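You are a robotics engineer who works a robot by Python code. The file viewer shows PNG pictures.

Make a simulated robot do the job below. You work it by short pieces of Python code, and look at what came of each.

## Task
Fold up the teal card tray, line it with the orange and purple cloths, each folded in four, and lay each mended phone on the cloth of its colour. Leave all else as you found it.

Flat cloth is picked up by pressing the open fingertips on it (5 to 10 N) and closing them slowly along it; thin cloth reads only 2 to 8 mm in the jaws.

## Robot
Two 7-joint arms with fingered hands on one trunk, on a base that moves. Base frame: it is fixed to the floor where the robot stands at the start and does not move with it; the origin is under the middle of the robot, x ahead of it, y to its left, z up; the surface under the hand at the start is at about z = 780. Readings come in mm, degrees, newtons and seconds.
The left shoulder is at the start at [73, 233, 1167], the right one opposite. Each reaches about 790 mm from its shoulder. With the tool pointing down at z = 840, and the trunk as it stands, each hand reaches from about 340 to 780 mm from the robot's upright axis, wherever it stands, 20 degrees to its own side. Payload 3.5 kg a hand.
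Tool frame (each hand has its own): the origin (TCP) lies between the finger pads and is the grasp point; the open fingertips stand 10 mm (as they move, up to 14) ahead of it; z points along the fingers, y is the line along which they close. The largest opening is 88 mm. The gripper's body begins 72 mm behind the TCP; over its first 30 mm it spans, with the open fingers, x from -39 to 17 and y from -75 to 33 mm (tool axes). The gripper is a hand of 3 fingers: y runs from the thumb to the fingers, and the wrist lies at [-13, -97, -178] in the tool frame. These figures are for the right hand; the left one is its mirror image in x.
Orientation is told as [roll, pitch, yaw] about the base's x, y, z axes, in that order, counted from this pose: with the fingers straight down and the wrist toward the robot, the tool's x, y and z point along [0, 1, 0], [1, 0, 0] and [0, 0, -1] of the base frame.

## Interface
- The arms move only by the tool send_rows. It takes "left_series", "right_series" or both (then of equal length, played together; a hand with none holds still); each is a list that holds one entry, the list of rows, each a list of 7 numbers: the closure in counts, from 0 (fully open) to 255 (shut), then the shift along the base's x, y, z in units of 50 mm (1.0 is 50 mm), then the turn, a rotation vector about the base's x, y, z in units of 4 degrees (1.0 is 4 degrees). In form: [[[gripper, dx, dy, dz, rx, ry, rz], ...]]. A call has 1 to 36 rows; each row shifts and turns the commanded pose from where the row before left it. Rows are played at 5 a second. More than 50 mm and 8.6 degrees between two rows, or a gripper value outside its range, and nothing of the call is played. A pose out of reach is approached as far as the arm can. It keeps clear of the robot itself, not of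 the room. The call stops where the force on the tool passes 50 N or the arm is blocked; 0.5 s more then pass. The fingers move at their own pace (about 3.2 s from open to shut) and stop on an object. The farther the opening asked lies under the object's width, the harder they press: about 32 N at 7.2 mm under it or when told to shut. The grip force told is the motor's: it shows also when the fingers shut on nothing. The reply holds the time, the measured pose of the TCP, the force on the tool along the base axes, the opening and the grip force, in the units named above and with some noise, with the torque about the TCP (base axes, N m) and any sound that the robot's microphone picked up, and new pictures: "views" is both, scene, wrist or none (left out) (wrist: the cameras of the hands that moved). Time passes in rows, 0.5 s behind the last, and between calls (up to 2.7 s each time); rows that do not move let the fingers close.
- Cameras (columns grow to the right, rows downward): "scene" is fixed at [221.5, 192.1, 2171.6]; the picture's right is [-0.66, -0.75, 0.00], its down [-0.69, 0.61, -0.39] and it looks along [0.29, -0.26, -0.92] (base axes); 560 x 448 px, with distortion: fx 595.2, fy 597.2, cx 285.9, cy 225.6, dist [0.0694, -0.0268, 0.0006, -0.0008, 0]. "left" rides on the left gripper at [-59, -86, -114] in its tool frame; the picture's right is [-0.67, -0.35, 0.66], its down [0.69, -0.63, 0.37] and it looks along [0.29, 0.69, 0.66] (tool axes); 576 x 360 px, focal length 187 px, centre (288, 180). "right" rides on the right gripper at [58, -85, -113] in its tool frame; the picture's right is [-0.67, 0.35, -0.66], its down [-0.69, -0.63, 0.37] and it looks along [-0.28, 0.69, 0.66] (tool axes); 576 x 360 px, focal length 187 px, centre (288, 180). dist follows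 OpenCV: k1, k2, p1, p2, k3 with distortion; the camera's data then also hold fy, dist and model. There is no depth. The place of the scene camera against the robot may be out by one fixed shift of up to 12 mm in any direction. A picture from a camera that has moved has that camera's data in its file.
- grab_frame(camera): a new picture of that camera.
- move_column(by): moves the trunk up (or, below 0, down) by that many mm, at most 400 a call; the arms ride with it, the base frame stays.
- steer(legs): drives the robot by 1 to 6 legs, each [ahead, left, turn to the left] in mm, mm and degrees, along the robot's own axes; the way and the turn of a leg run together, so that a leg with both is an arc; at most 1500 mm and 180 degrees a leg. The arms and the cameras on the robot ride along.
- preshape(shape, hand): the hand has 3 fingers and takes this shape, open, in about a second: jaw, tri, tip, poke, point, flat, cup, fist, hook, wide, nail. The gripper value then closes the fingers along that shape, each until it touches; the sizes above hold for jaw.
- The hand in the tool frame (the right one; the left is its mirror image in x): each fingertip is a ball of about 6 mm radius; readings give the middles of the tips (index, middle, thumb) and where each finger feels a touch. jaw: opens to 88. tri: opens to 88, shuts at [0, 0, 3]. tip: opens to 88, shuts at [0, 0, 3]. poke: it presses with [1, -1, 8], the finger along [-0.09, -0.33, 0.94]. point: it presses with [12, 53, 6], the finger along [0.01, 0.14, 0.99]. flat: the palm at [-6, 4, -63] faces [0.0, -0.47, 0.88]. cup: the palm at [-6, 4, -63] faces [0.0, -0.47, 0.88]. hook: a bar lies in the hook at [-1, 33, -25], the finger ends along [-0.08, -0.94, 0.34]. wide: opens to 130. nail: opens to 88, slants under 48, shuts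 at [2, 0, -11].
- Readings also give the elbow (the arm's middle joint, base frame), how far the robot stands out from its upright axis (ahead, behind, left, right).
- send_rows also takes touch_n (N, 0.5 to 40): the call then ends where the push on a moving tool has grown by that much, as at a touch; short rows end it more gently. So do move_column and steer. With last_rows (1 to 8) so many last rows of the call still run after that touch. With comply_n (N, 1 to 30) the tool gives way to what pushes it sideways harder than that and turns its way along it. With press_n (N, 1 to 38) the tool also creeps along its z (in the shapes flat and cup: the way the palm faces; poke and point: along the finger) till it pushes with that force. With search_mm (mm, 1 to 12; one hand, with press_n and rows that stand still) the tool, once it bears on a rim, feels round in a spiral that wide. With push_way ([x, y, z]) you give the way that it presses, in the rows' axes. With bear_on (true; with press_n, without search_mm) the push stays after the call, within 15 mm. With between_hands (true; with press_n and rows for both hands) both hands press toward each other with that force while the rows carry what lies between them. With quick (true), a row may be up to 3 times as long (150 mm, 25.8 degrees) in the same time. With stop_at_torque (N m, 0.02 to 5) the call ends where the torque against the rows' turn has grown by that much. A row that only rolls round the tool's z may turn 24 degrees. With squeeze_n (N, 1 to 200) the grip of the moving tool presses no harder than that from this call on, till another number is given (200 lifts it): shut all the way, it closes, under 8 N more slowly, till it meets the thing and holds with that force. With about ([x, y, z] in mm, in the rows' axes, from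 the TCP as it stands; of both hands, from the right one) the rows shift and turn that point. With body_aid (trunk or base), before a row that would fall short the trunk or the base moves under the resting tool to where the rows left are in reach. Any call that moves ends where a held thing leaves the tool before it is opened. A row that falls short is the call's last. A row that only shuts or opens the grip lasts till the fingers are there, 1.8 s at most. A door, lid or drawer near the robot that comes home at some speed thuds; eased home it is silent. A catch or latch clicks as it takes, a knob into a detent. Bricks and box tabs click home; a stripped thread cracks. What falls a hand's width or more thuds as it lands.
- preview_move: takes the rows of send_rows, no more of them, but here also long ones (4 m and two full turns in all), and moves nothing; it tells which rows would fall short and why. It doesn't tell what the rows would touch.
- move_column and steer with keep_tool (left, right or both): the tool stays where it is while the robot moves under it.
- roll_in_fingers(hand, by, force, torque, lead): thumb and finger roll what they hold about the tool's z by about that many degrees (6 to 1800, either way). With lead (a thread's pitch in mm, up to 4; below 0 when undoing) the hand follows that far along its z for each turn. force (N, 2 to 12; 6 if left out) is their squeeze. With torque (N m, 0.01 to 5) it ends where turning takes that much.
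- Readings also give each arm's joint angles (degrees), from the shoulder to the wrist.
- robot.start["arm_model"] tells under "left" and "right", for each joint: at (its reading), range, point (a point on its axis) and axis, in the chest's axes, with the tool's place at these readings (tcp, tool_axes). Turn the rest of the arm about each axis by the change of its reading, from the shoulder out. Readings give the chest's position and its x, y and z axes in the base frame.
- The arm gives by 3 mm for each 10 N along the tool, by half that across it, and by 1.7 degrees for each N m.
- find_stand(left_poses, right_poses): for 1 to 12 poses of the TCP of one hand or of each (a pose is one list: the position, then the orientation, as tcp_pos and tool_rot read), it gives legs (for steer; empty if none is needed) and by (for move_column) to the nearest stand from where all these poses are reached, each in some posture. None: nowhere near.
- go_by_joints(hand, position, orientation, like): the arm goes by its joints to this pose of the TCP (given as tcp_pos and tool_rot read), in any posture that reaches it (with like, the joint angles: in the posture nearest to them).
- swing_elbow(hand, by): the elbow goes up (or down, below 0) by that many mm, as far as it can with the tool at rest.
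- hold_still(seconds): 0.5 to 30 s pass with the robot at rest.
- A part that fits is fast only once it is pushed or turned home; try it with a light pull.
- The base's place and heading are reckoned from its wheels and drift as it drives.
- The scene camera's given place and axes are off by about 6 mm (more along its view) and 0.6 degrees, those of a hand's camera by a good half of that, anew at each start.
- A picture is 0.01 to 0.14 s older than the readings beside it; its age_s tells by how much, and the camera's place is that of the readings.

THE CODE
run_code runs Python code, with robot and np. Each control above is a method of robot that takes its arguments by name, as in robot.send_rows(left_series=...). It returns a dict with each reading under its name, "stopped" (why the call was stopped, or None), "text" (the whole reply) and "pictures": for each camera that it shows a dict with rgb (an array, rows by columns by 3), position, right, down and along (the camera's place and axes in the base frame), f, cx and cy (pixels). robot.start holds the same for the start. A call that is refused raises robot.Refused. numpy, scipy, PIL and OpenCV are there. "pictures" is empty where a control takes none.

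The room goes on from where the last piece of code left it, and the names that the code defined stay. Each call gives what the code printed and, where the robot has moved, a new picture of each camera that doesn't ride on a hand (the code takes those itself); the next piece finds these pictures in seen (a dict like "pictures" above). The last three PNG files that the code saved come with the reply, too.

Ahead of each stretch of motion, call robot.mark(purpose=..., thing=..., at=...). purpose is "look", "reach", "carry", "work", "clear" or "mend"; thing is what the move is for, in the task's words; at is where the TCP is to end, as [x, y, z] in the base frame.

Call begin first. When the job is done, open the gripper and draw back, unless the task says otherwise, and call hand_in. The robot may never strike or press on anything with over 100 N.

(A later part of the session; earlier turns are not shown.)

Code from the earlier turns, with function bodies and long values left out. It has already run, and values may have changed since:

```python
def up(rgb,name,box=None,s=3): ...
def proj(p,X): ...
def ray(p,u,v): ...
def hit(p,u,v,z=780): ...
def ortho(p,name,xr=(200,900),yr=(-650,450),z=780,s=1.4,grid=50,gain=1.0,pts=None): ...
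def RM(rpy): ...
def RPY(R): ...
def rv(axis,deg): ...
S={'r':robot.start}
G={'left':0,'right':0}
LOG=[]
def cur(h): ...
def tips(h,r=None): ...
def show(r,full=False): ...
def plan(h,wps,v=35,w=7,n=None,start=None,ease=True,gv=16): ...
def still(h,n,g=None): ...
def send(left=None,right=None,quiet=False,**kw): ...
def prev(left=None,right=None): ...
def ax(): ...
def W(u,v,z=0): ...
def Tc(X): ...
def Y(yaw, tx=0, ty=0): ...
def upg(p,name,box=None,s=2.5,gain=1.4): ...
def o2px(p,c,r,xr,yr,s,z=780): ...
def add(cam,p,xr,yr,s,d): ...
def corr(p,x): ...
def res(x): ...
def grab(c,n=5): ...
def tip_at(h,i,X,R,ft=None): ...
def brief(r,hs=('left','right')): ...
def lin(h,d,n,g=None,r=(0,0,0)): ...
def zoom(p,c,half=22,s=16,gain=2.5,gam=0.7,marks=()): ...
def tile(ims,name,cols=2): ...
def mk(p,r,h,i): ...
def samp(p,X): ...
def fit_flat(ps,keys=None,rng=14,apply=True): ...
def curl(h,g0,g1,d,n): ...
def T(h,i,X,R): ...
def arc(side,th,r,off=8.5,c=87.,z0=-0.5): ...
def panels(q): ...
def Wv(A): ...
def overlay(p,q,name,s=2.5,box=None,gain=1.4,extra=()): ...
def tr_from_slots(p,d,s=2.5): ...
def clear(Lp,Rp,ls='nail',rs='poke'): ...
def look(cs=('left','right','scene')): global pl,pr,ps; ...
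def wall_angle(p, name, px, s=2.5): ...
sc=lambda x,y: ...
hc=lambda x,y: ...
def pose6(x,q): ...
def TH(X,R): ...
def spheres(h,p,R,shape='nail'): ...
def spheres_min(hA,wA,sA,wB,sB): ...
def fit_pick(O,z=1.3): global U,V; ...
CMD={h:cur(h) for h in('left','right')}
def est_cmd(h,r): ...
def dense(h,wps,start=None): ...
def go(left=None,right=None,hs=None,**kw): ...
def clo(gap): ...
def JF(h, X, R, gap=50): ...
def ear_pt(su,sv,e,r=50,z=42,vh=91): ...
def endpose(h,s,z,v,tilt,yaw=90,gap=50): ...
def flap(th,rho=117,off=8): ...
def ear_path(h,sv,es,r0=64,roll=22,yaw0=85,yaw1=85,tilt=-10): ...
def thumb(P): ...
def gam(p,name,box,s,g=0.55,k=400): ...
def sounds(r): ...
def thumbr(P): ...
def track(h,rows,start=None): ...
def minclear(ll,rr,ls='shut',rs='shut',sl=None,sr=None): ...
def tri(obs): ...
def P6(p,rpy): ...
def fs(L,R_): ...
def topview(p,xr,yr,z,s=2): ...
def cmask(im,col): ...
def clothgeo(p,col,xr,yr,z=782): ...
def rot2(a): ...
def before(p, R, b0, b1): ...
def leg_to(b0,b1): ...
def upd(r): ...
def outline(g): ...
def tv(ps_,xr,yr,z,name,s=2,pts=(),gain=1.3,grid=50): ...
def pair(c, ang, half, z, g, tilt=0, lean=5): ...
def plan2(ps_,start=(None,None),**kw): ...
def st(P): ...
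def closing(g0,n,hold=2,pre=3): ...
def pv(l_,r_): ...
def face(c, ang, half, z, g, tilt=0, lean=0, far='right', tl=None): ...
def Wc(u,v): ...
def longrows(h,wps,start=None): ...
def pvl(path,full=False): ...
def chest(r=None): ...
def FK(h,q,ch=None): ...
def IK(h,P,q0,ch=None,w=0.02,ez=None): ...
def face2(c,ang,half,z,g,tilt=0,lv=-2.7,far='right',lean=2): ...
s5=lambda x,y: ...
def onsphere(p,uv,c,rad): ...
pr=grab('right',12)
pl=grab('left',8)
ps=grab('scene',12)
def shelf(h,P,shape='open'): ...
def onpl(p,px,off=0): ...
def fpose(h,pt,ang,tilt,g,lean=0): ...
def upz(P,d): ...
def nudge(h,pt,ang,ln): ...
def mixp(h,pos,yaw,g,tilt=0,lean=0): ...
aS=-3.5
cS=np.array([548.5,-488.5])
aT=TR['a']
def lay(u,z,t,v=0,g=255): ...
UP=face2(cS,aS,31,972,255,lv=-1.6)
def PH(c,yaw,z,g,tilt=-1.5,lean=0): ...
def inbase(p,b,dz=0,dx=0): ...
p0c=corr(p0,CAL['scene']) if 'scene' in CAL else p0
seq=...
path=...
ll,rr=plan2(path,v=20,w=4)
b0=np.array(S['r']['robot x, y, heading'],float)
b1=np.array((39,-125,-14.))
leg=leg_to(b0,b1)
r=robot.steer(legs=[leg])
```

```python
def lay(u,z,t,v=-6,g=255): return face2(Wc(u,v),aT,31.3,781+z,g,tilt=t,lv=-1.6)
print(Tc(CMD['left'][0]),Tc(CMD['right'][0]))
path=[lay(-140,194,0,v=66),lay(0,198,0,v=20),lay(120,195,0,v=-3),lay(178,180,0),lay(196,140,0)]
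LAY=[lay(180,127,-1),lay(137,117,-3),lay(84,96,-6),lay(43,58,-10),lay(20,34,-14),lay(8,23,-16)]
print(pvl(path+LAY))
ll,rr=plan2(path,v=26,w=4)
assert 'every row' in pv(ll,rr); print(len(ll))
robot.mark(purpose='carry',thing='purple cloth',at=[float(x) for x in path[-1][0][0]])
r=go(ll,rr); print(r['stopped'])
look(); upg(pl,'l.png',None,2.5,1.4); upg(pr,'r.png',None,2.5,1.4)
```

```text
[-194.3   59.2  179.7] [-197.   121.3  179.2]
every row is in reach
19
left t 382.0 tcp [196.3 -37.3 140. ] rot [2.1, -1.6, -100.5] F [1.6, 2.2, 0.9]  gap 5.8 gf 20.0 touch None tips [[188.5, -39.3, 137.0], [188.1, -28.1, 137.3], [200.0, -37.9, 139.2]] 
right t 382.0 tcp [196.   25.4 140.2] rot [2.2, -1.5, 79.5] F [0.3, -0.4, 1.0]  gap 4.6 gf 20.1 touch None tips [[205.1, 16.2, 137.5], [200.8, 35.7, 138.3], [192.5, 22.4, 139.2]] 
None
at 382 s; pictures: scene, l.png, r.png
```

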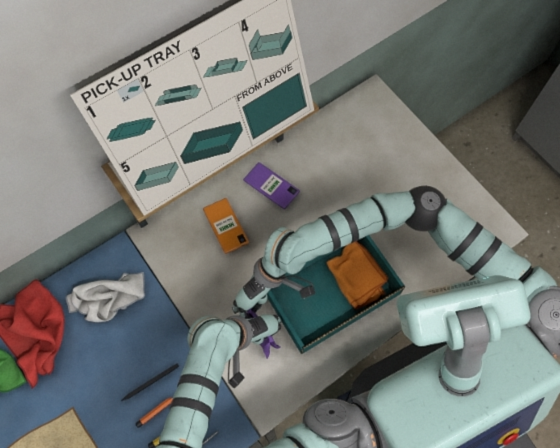

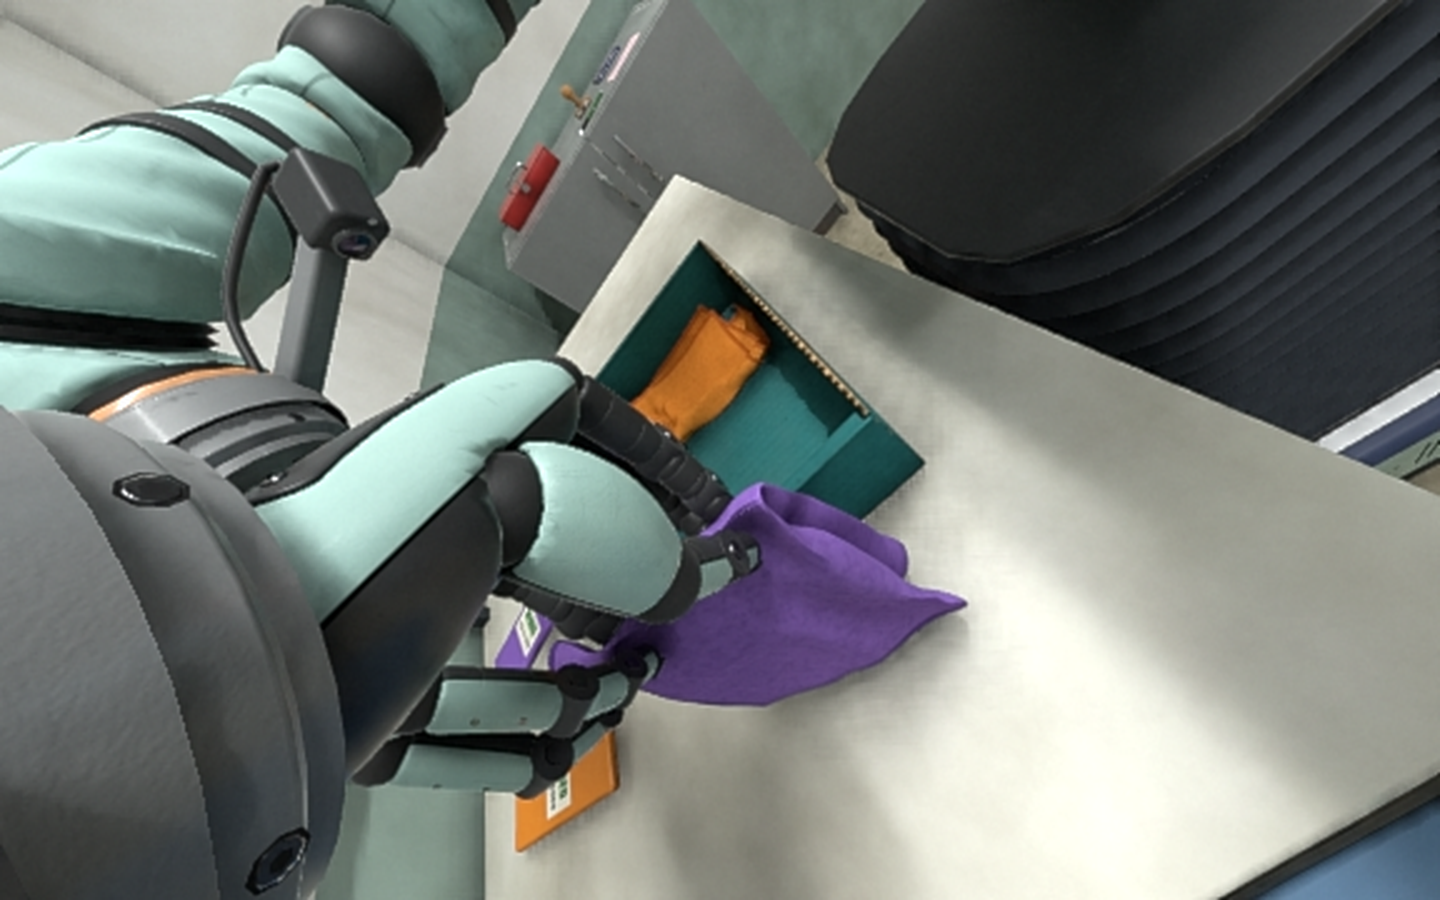

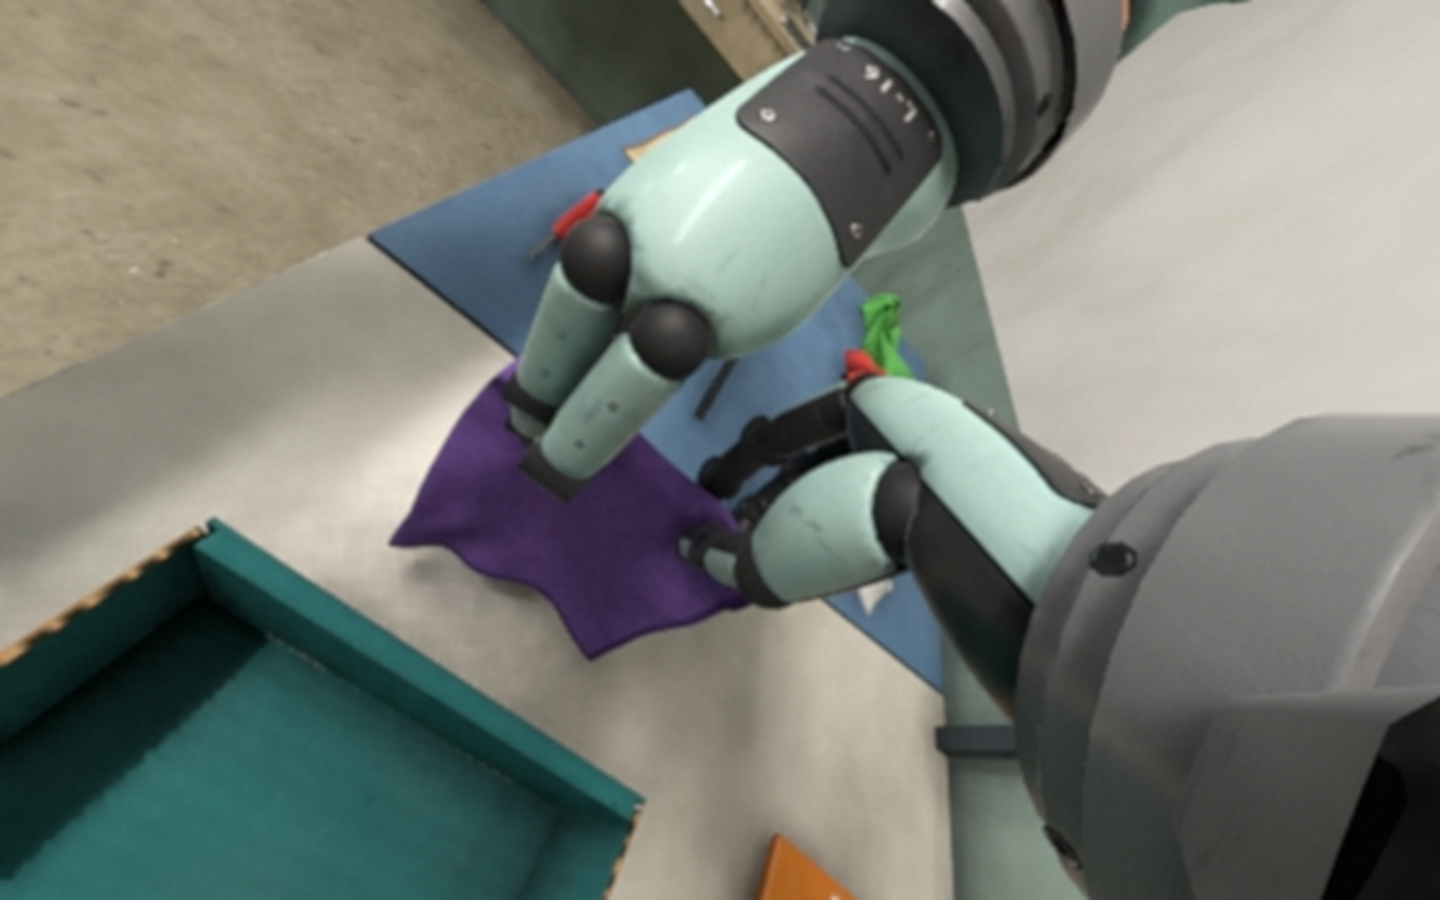

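```python
print(Tc(tri([(pl,hc(905,548)),(pr,hc(390,545))])[0]),tri([(pl,hc(905,548)),(pr,hc(390,545))])[1])
ll,rr=plan2(LAY[:4],v=15,w=3)
assert 'every row' in pv(ll,rr); print(len(ll))
robot.mark(purpose='carry',thing='purple cloth',at=[float(x) for x in LAY[-1][0][0]])
r=go(ll,rr); print(r['stopped'])
look(); upg(pl,'l.png',None,2.5,1.4); upg(pr,'r.png',None,2.5,1.4)
```

```text
[175.9 -52.8  15.9] [array([ 0.2, -0.4]), array([0.6, 0.2])]
14
left t 386.0 tcp [ 42.8 -37.6  58.3] rot [2.1, 8.1, -100.8] F [0.2, 2.2, 1.5]  gap 5.5 gf 19.7 touch None tips [[35.6, -39.7, 54.1], [35.1, -28.5, 54.2], [48.4, -37.5, 58.1]] 
right t 386.0 tcp [43.4 24.9 57.9] rot [2.2, -11.5, 79.1] F [0.1, -0.2, 1.2]  gap 4.6 gf 20.0 touch None tips [[52.8, 15.8, 56.8], [48.4, 35.3, 56.9], [40.2, 22.0, 56.3]] 
None
at 386 s; pictures: scene, l.png, r.png
```

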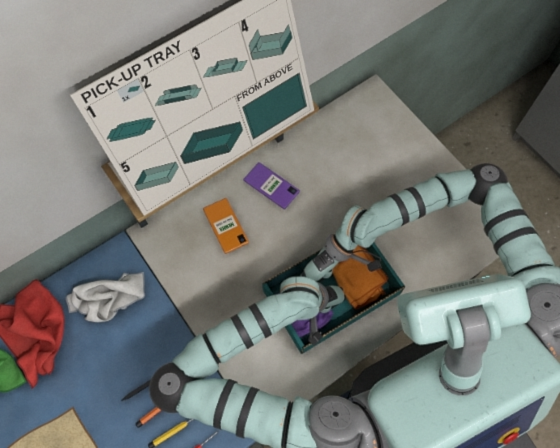

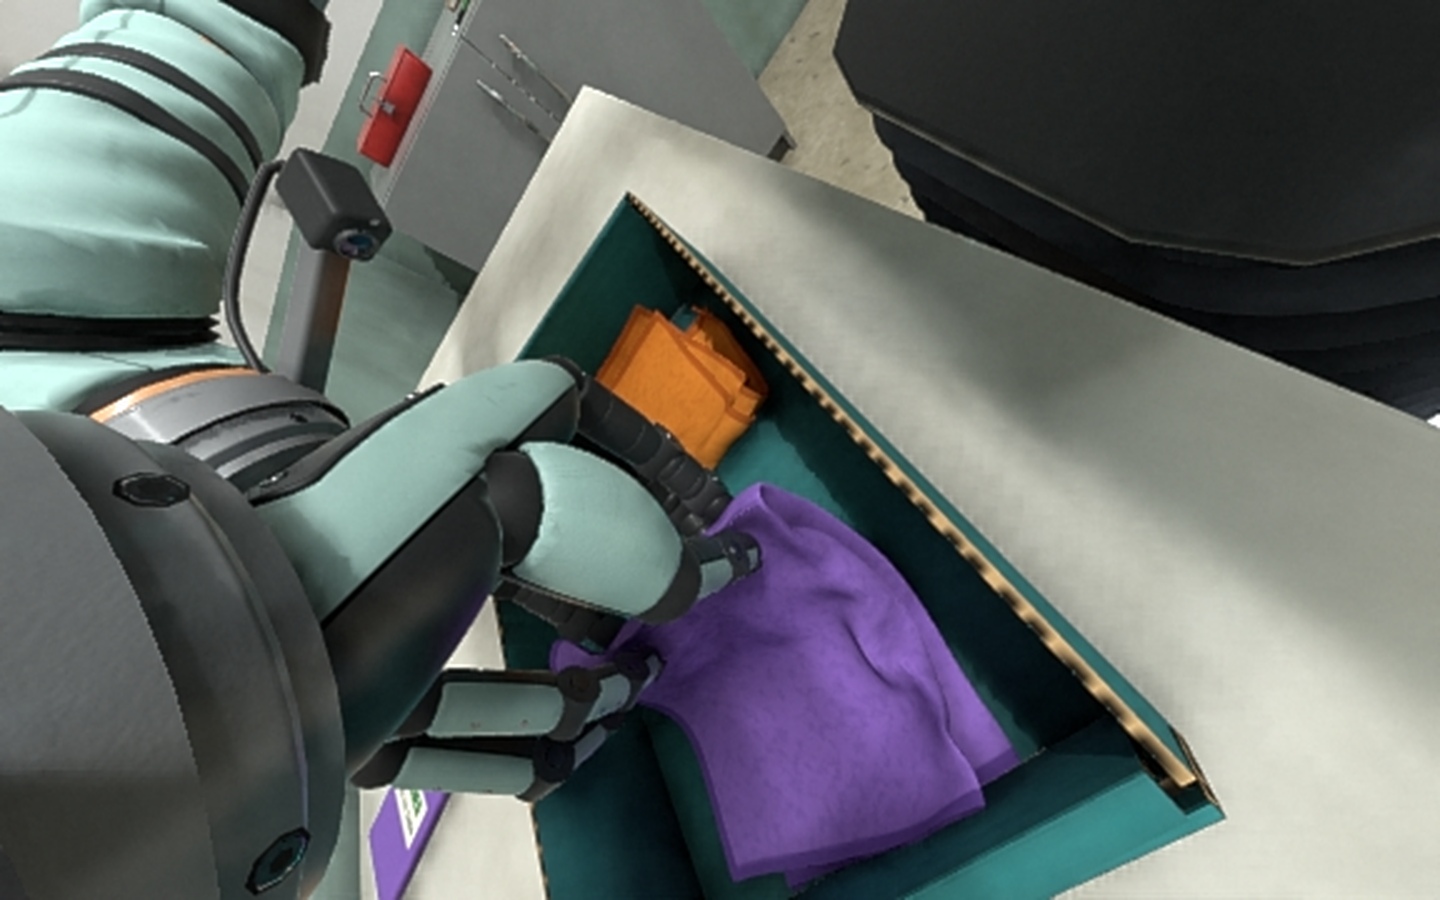

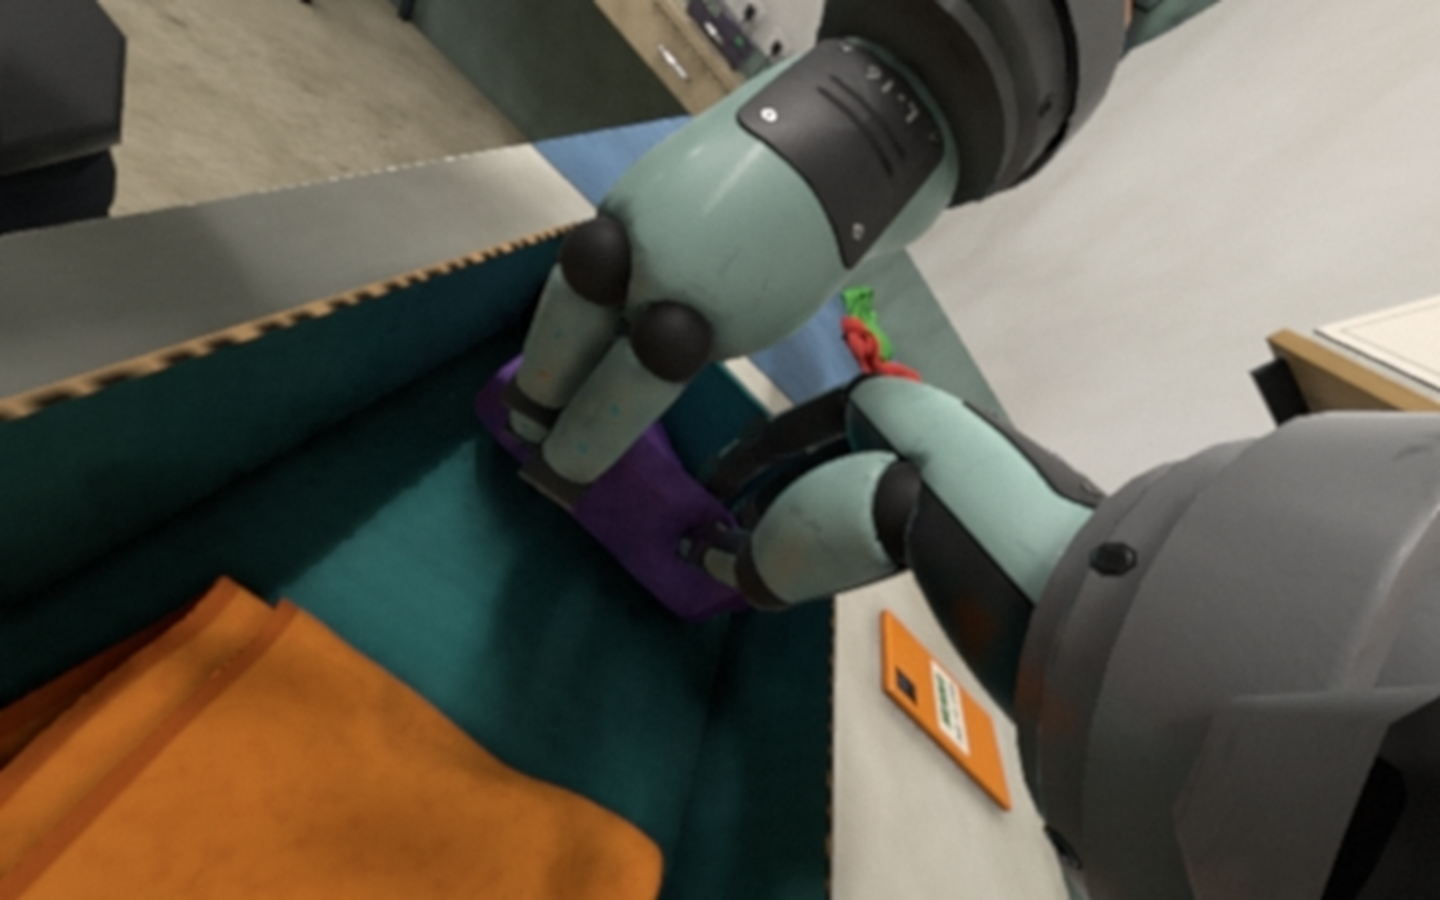

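```python
fin=[lay(17,36,-14),lay(1,22,-16)]
ll,rr=plan2(fin,v=12,w=3)
assert 'every row' in pv(ll,rr); print(len(ll))
robot.mark(purpose='carry',thing='purple cloth',at=[float(x) for x in fin[-1][0][0]])
r=go(ll,rr); print(r['stopped'])
look(); upg(pl,'l.png',None,2.5,1.7); upg(pr,'r.png',None,2.5,1.8)
```

```text
7
left t 388.2 tcp [  1.  -37.2  22.1] rot [2.2, 14.1, -100.9] F [1.1, 1.2, 1.7]  gap 5.5 gf 19.7 touch None tips [[-5.7, -39.3, 17.1], [-6.3, -28.1, 17.2], [6.5, -37.1, 22.5]] 
right t 388.2 tcp [ 1.  24.9 21.9] rot [2.0, -17.3, 79.5] F [0.9, 0.2, 2.0]  gap 4.6 gf 19.8 touch None tips [[10.4, 15.7, 21.7], [6.1, 35.2, 21.4], [-2.1, 22.0, 20.0]] 
None
at 388 s; pictures: scene, l.png, r.png
```

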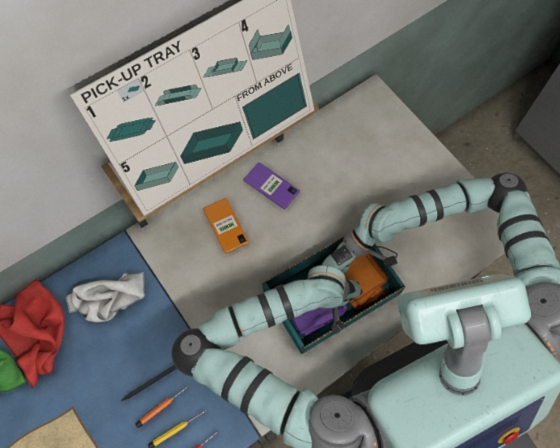

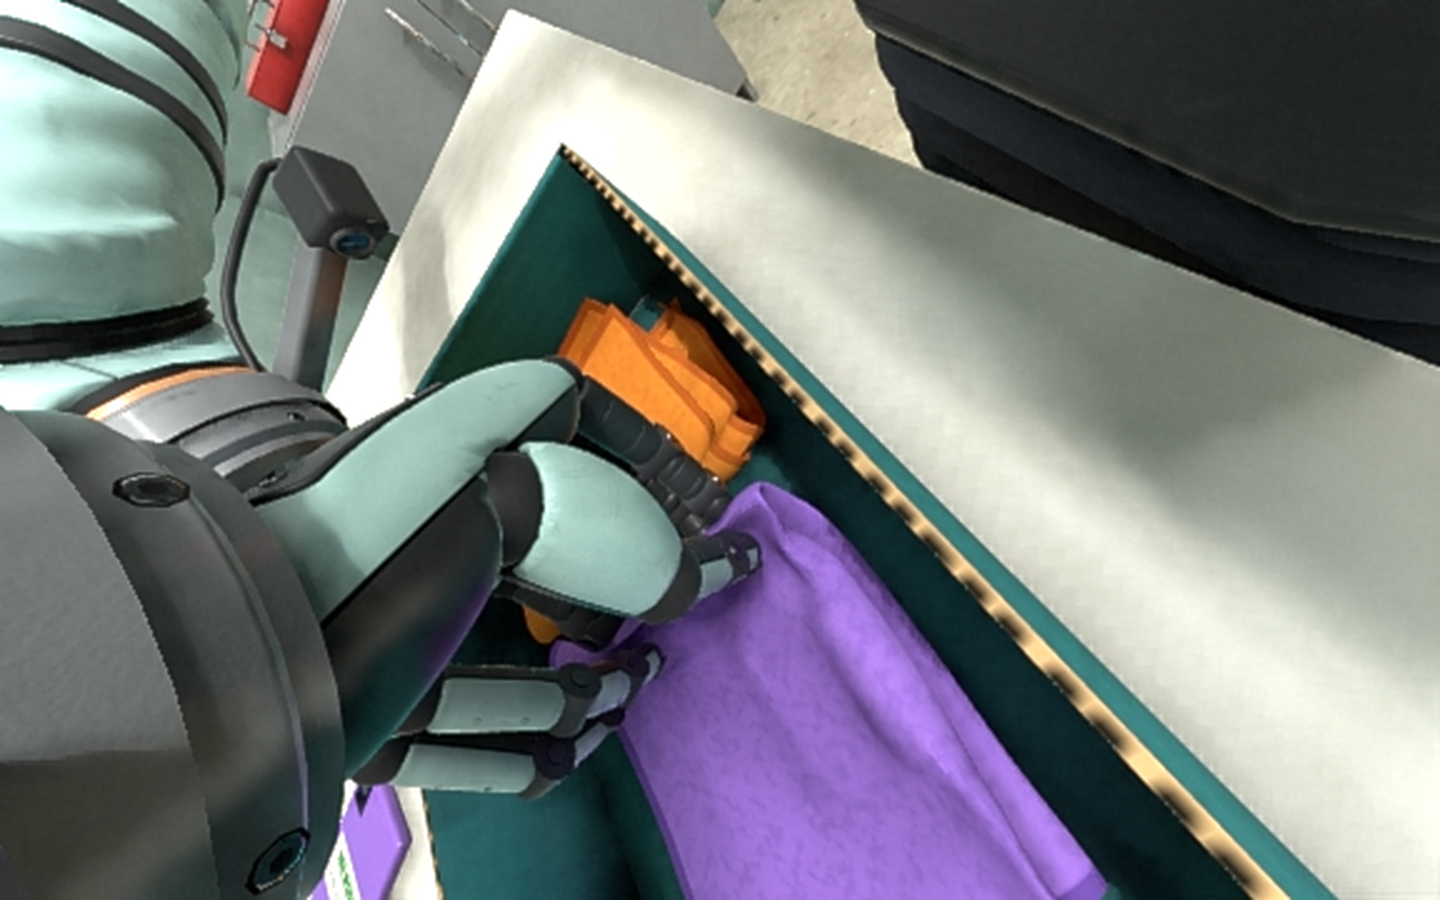

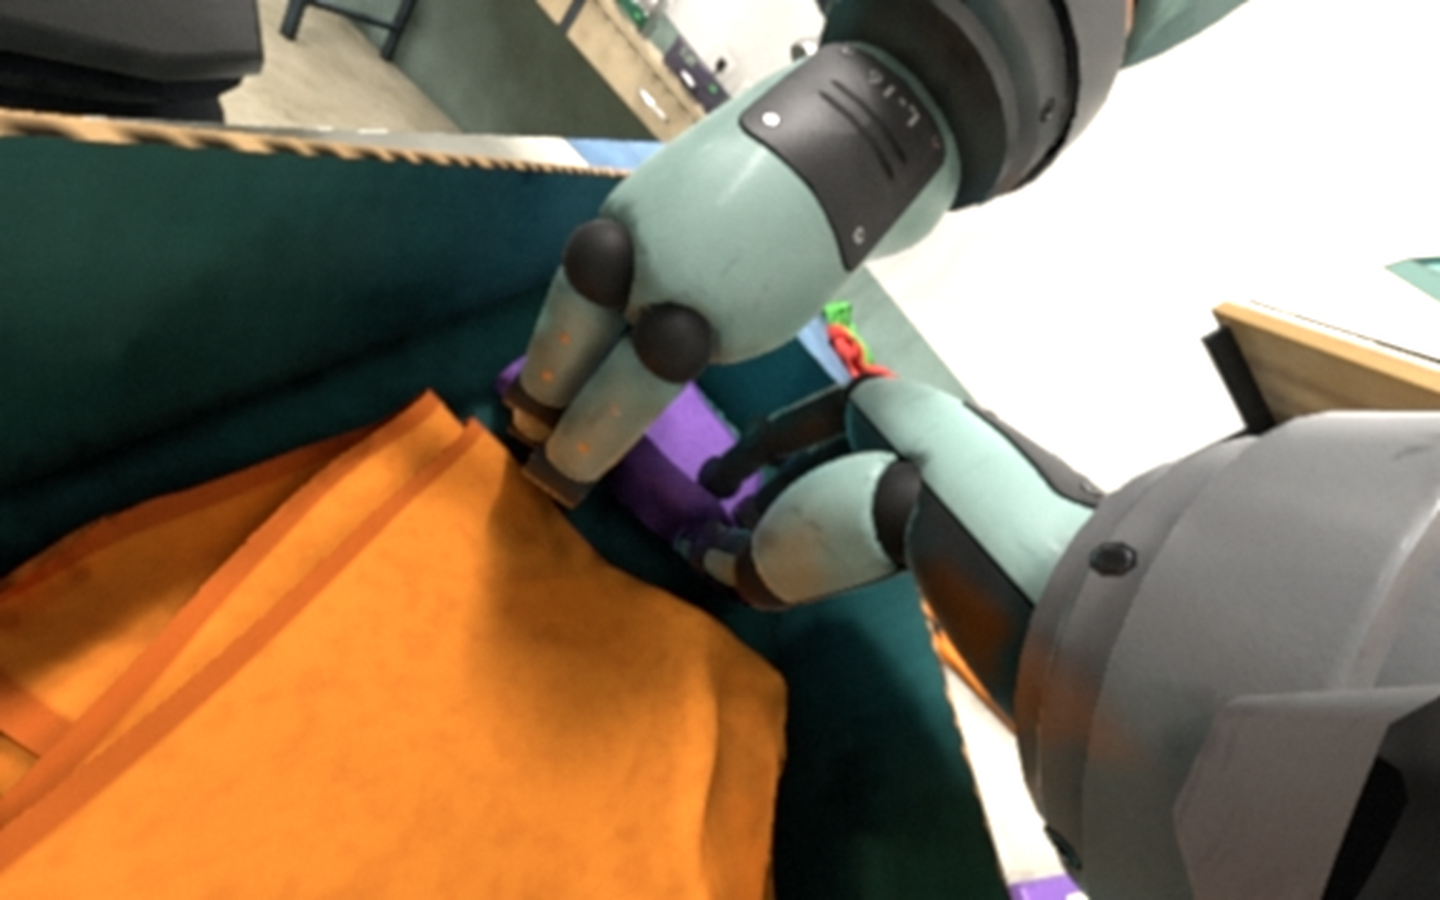

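```python
rel=[lay(0,23.5,-16,g=clo(14)),lay(-2,30,-15,g=clo(26)),lay(-4,60,-10,g=clo(28))]
A,B=lay(-4,115,-3,g=clo(28)); U,V=ax()
rel.append((upz(A,U*14-V*3),upz(B,-U*26+V*3)))
ll,rr=plan2(rel,v=22,w=4,gv=15)
assert 'every row' in pv(ll,rr); print(len(ll),minclear(ll,rr,'open','open'))
robot.mark(purpose='clear',thing='purple cloth',at=[float(x) for x in rel[-1][0][0]])
r=go(ll,rr); print(r['stopped'])
look(); upg(pl,'l.png',None,2.5,1.5); upg(pr,'r.png',None,2.5,1.6); upg(ps,'s.png',(240,200,420,370),6,1.3)
```

```text
12 [12, 12, 12, 12, 12, 12, 12, 12, 13, 13, 15, 18]
left t 391.2 tcp [ 11.6 -40.8 114.8] rot [1.8, 1.2, -100.8] F [0.5, 0.0, -1.3]  gap 27.1 gf 0.2 touch None tips [[-7.6, -46.0, 111.8], [-8.4, -30.7, 111.4], [32.4, -40.3, 113.3]] 
right t 391.2 tcp [-29.9  27.6 114.8] rot [1.7, -4.7, 79.2] F [1.1, 0.9, 0.4]  gap 25.6 gf 0.0 touch None tips [[-9.5, 22.8, 113.9], [-9.3, 36.9, 113.9], [-49.8, 28.2, 110.0]] 
None
at 391 s; pictures: scene, l.png, r.png, s.png
```

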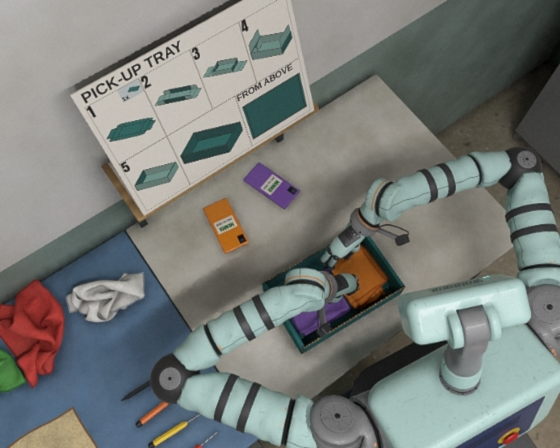

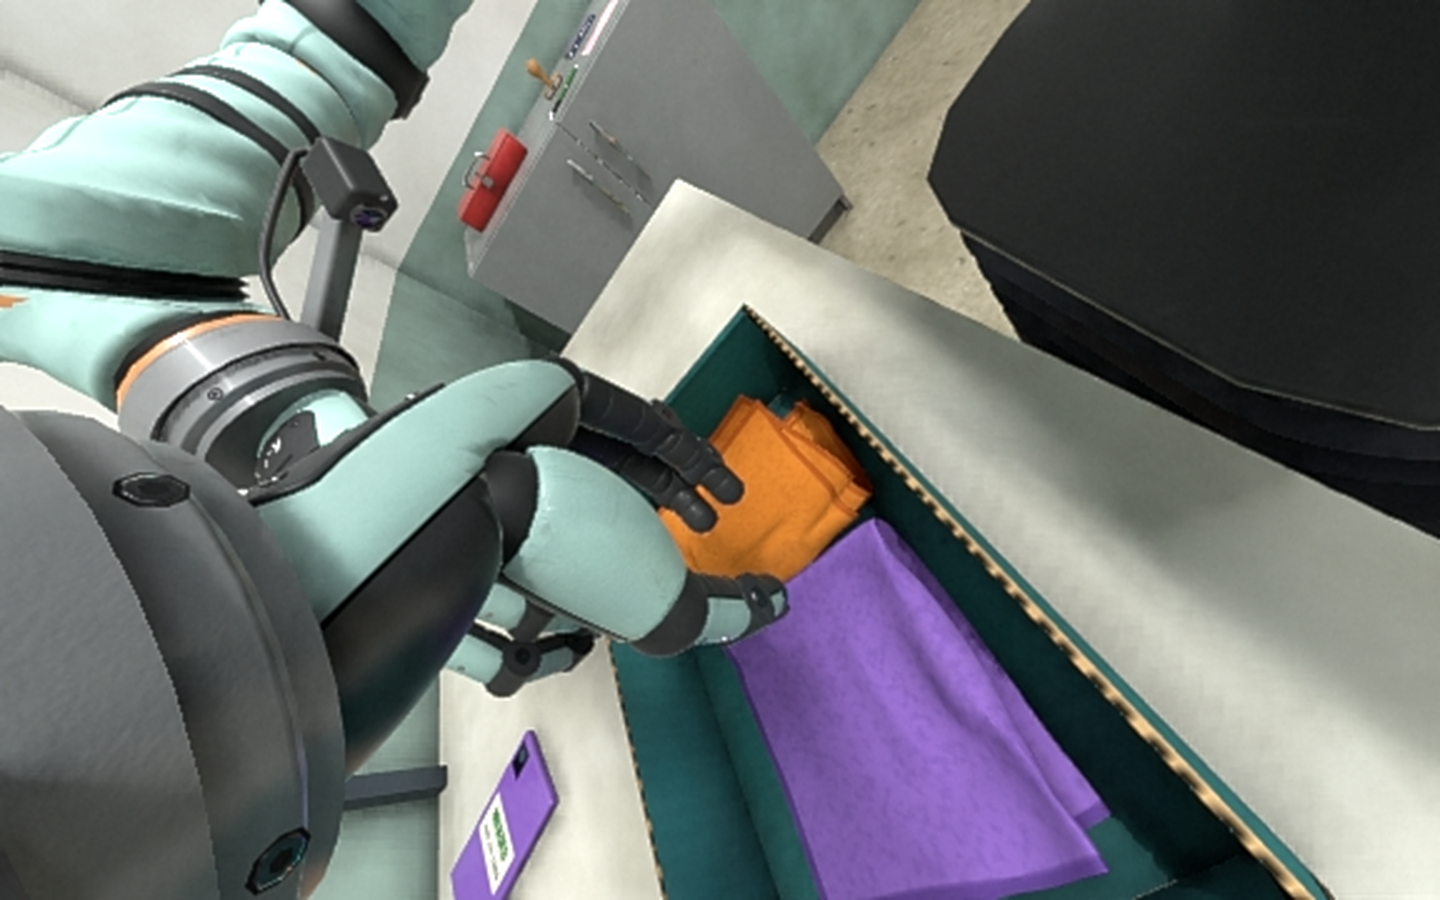

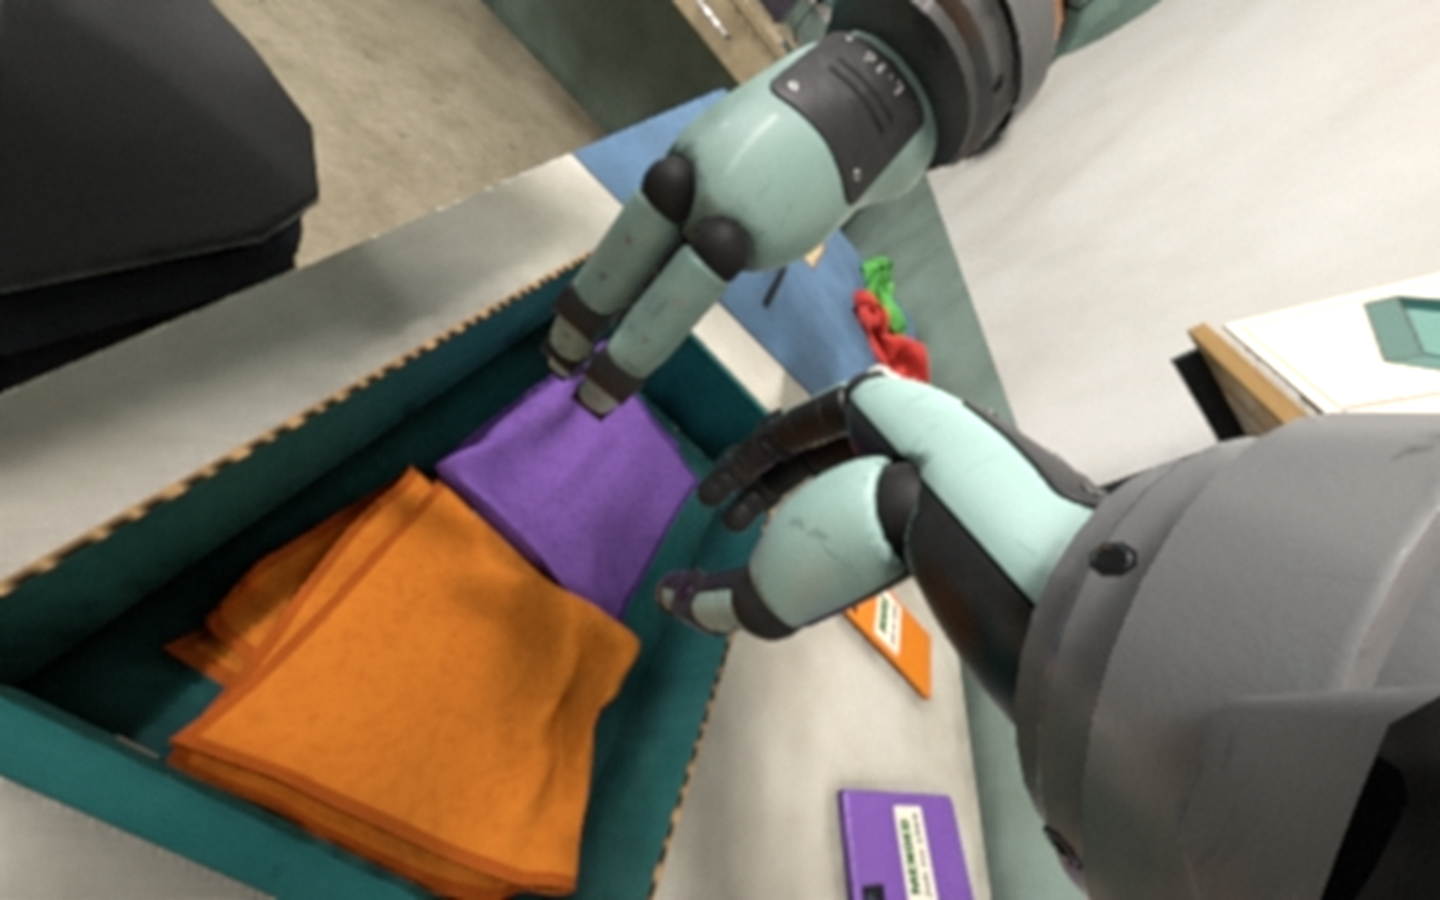

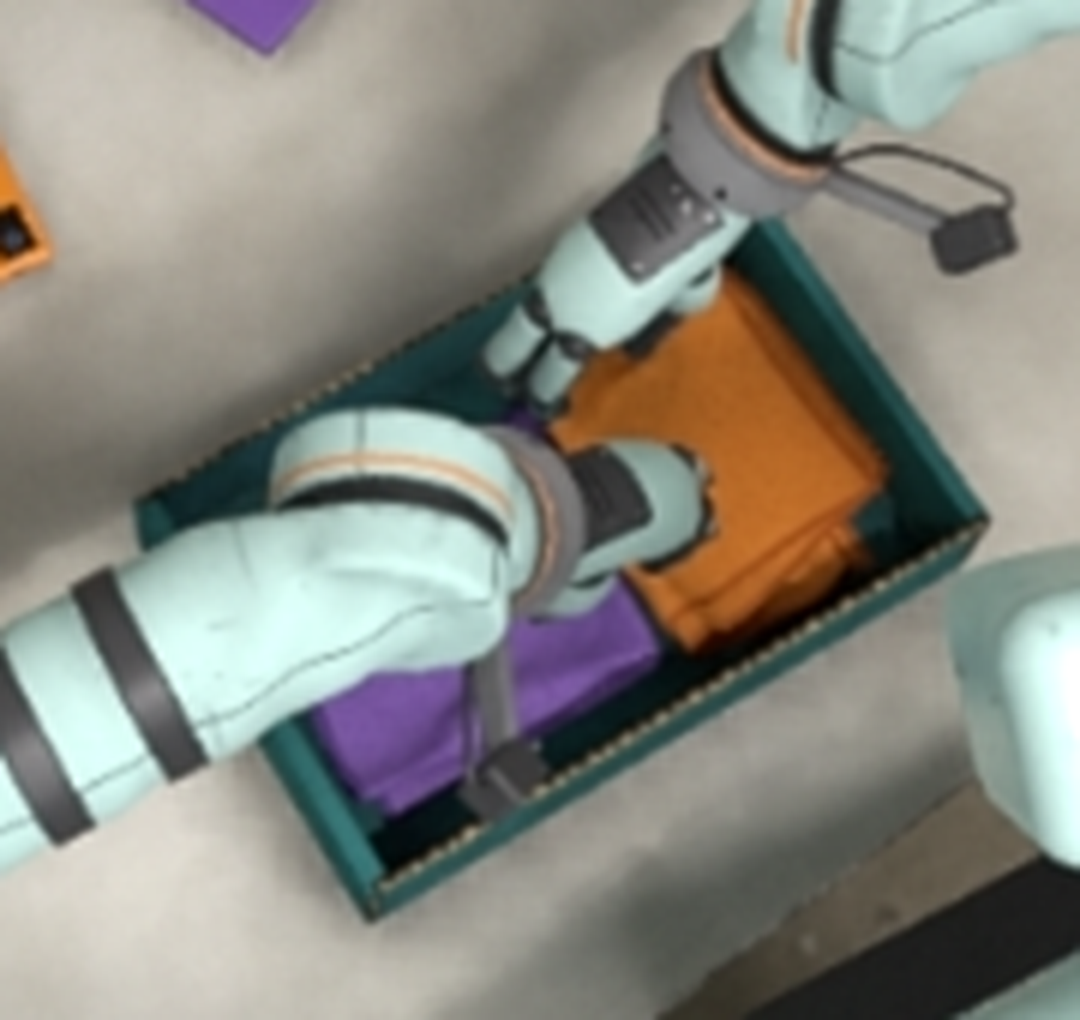

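```python
plx=grab('left',10); prx=grab('right',12); psx=grab('scene',12)
upg(plx,'a.png',(270,140,370,230),10,1.9)
upg(prx,'b.png',(40,170,200,340),6,2.1)
upg(psx,'c.png',(345,260,405,320),15,1.9)
g=clothgeo(p0c,'orange',(230,560),(-680,-380)); print(g['cor'].round(),g['area'])
```

```text
[[ 542. -448.]
 [ 533. -476.]
 [ 264. -619.]
 [ 290. -414.]] 24139.25
at 391 s; pictures: a.png, b.png, c.png
```

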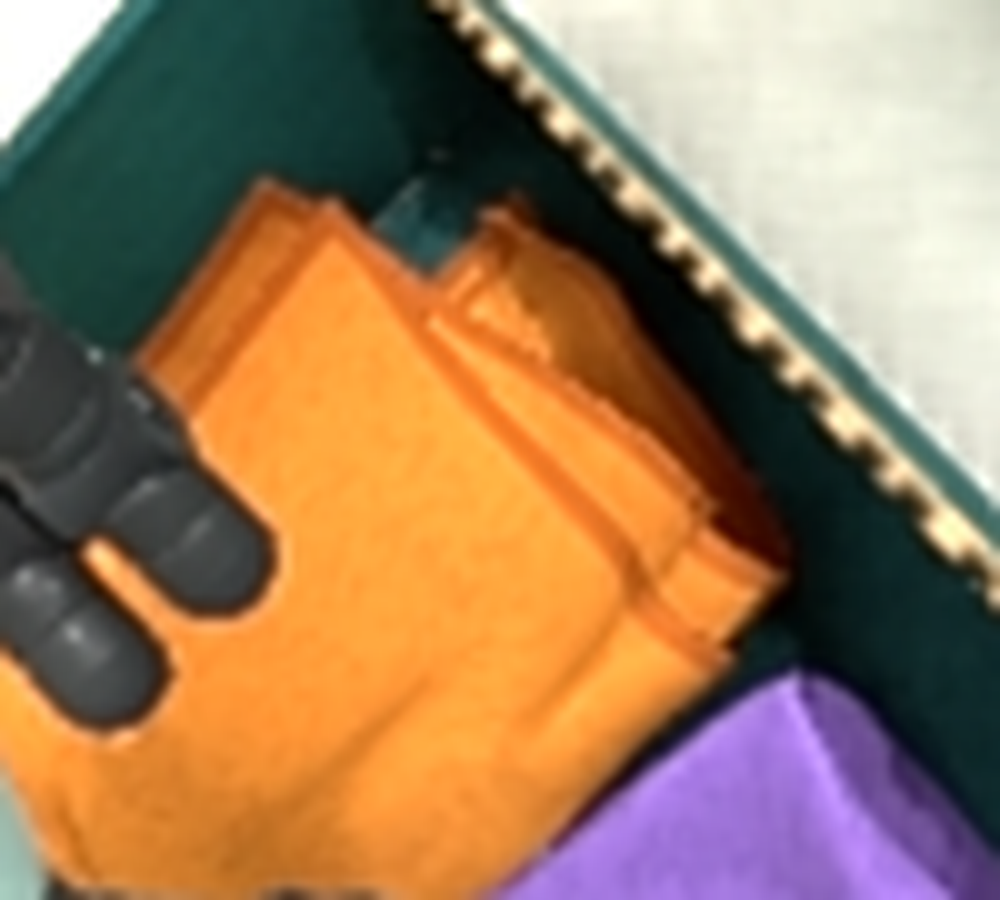

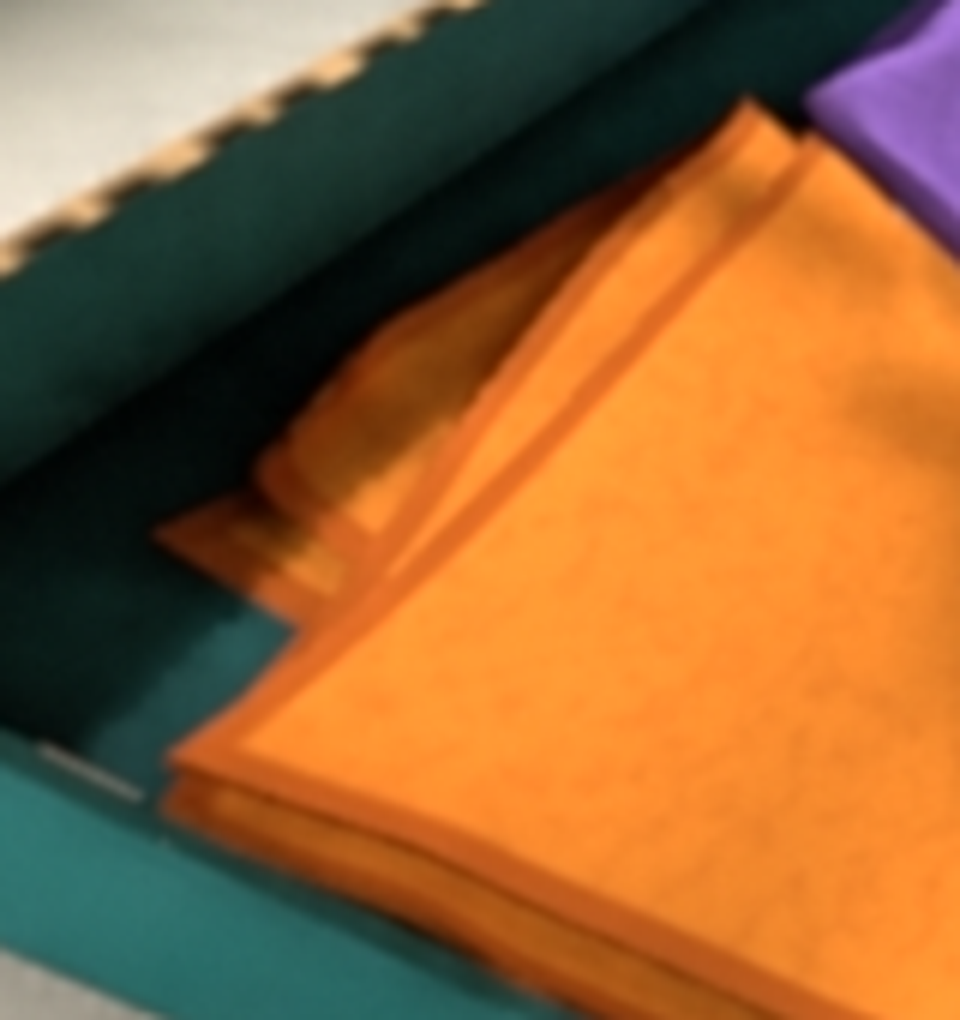

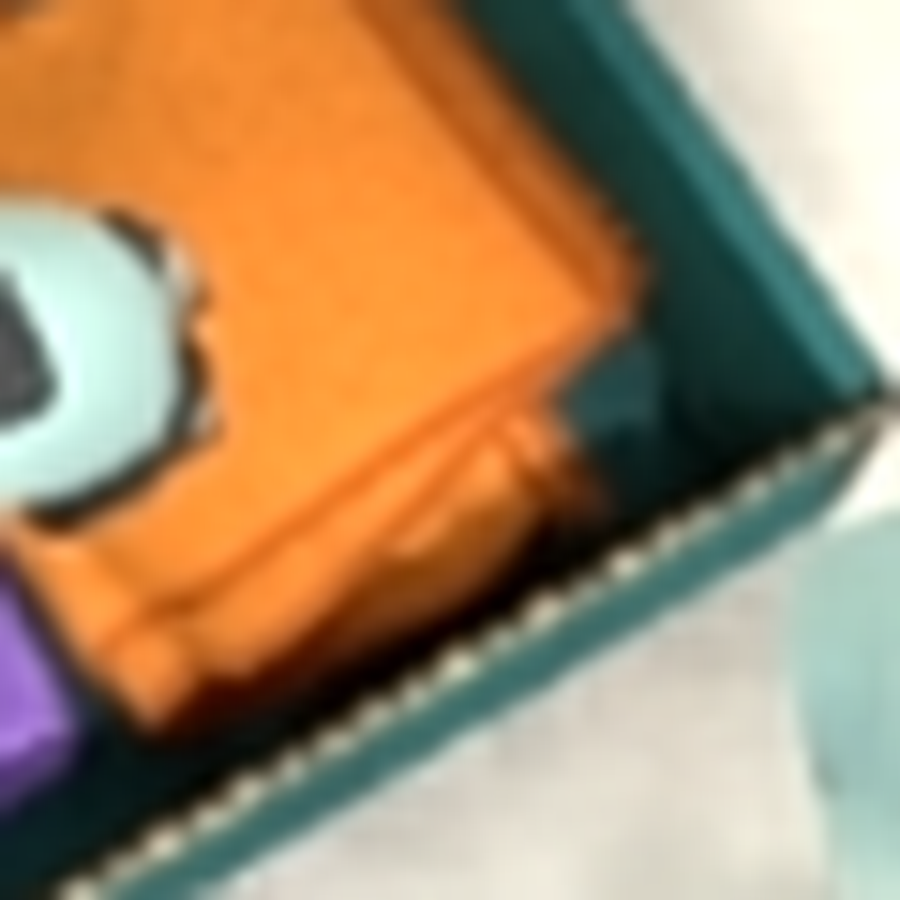

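```python
a_=lambda x,y:(270+x/10,140+y/10); b_=lambda x,y:(40+x/6,170+y/6); c_=lambda x,y:(345+x/15,260+y/15)
C4=[]
for nm,A_,B_ in(('L1',(335,198),(165,762)),('L2',(265,175),(158,805)),('L3',(478,212),(250,475)),('L4',(520,190),(150,533))):
    X,res=tri([(plx,a_(*A_)),(prx,b_(*B_))]); C4.append(Tc(X)); print(nm,Tc(X).round(1),res)
C4=np.array(C4); print(np.linalg.norm(C4[:,None,:2]-C4[None,:,:2],axis=2).round())
for nm,A_,B_ in(('fold inner',(788,570),(750,97)),('fold outer',(735,655),(810,135)),('purple near fold',(797,672),(805,97)),('bulge',(600,270),(385,320))):
    X,res=tri([(plx,a_(*A_)),(prx,b_(*B_))]); print(nm,Tc(X).round(1),res)
print('purple',[Tc(hit(plx,*hc(x,y),z)).round() for x,y,z in((1107,872,795),(1110,815,787),(725,650,800))],[Tc(hit(prx,*hc(x,y),z)).round() for x,y,z in((697,480,795),(622,617,800),(575,893,800),(640,645,802))])
```

```text
L1 [-125.7  -49.3   17.7] [array([-0.1,  0.1]), array([-0.4, -0. ])]
L2 [-128.8  -45.5   29.6] [array([-0.,  0.]), array([-0.2, -0. ])]
L3 [-100.5  -66.7   18.2] [array([ 0.3, -0.5]), array([1.4, 0.3])]
L4 [-108.6  -71.2    5.8] [array([ 0.1, -0.2]), array([0.5, 0.1])]
[[ 0.  5. 31. 28.]
 [ 5.  0. 35. 33.]
 [31. 35.  0.  9.]
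 [28. 33.  9.  0.]]
fold inner [-22.5 -66.4  16.9] [array([-0.2,  0.3]), array([-0.4, -0.2])]
fold outer [-20.1 -54.7  14.7] [array([ 0.1, -0.1]), array([0.1, 0. ])]
purple near fold [-13.9 -59.8  13.3] [array([ 0.4, -0.6]), array([0.8, 0.3])]
bulge [-78.8 -73.3  14.4] [array([ 0., -0.]), array([0., 0.])]
purple [array([121., -47.,  14.]), array([111., -57.,   6.]), array([-10.,  49.,  19.])] [array([93., 55., 14.]), array([-20.,  51.,  19.]), array([-114.,   84.,   19.]), array([-27.,  65.,  21.])]
at 391 s; pictures: none, as the robot has not moved
```

```python
seen_=set()
for l in LOG:
    for h in('left','right'):
        s=l.get(h+'_shape')
        if s and (h,s) not in seen_: seen_.add((h,s)); print(l['t'],h,s,l[h+'_fingertips'],l[h+'_finger_gap'])
```

```text
0.9 left nail [[-0.9, 49.0, 2.1], [7.6, -2.8, -35.0], [-0.7, -50.3, 0.9]] 88.0
0.9 right jaw [[4.6, 48.5, 1.5], [-9.0, 50.0, 3.1], [0.0, -49.8, 1.2]] 87.8
2.5 right poke [[1.1, 5.6, 3.9], [-8.9, -1.7, -33.9], [8.9, 1.5, -33.6]] 0.0
74.8 left jaw [[-5.2, 9.2, 1.9], [8.5, 11.6, 1.4], [-0.6, -10.6, 1.1]] 19.1
85.1 right hook [[7.0, 28.1, -13.7], [-9.0, 31.1, -7.7], [41.4, 40.4, -35.5]] 40.0
at 391 s; pictures: none, as the robot has not moved
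```

```python
PK=PH((450,-430),55,915,G['right'],tilt=0)
RP=Y(-90,1.0,0)
tp=np.array([-12,52.2,0.1])
def PT(u,v,z,R=None,g=None): R=RP if R is None else R; return (W(u,v,z)-R@tp,R,G['left'] if g is None else g)
tst=[(PT(-60,-40,100),upz(PK,(0,100,0))),(PT(-119,-35,40),PK),(PT(-119,-35,10),PK),(PT(-110,-56,10),PK)]
txt=pvl(tst); print(txt); assert 'every row' in txt
robot.mark(purpose='mend',thing='orange cloth',at=[float(x) for x in tst[1][0][0]])
r=robot.preshape(shape='point',hand='left'); upd(r); print(r['left_fingertips'],r['left_finger_gap'],r['text'][:300])
look(('left',)); upg(pl,'l.png',None,2.5,1.5)
```

```text
every row is in reach
None [33.6, -124.2, -14.3] [96.5, -141.5, 1034.8] []
left [409.1, -149.4, 895.6] [1.8, 1.3, -100.8] [472.0, 223.0, 1042.0] [0.9, 0.0, -1.5] 0.0
right [468.8, -202.6, 895.6] [1.8, -4.7, 79.2] [332.0, -571.0, 1058.0] [1.0, 0.9, 0.4] 25.6
[[-12.3, 56.4, -1.4], [8.1, -5.8, -46.2], [-15.7, 28.4, -22.5]] 0.0 t: 392.8
left_tcp_pos: [409.1, -149.4, 895.6]
left_tool_rot: [1.8, 1.3, -100.8]
left_force: [0.9, 0.0, -1.5]
left_wrist_torque: [-0.12, 0.06, 0.09]
left_finger_gap: 0.0
left_grasp_force: 0.0
left_shape: point
left_fingertips: [[-12.3, 56.4, -1.4], [8.1, -5.8, -46.2], [-15.7, 28.4, -22.5]]
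left_joint
at 393 s; pictures: scene, l.png
```

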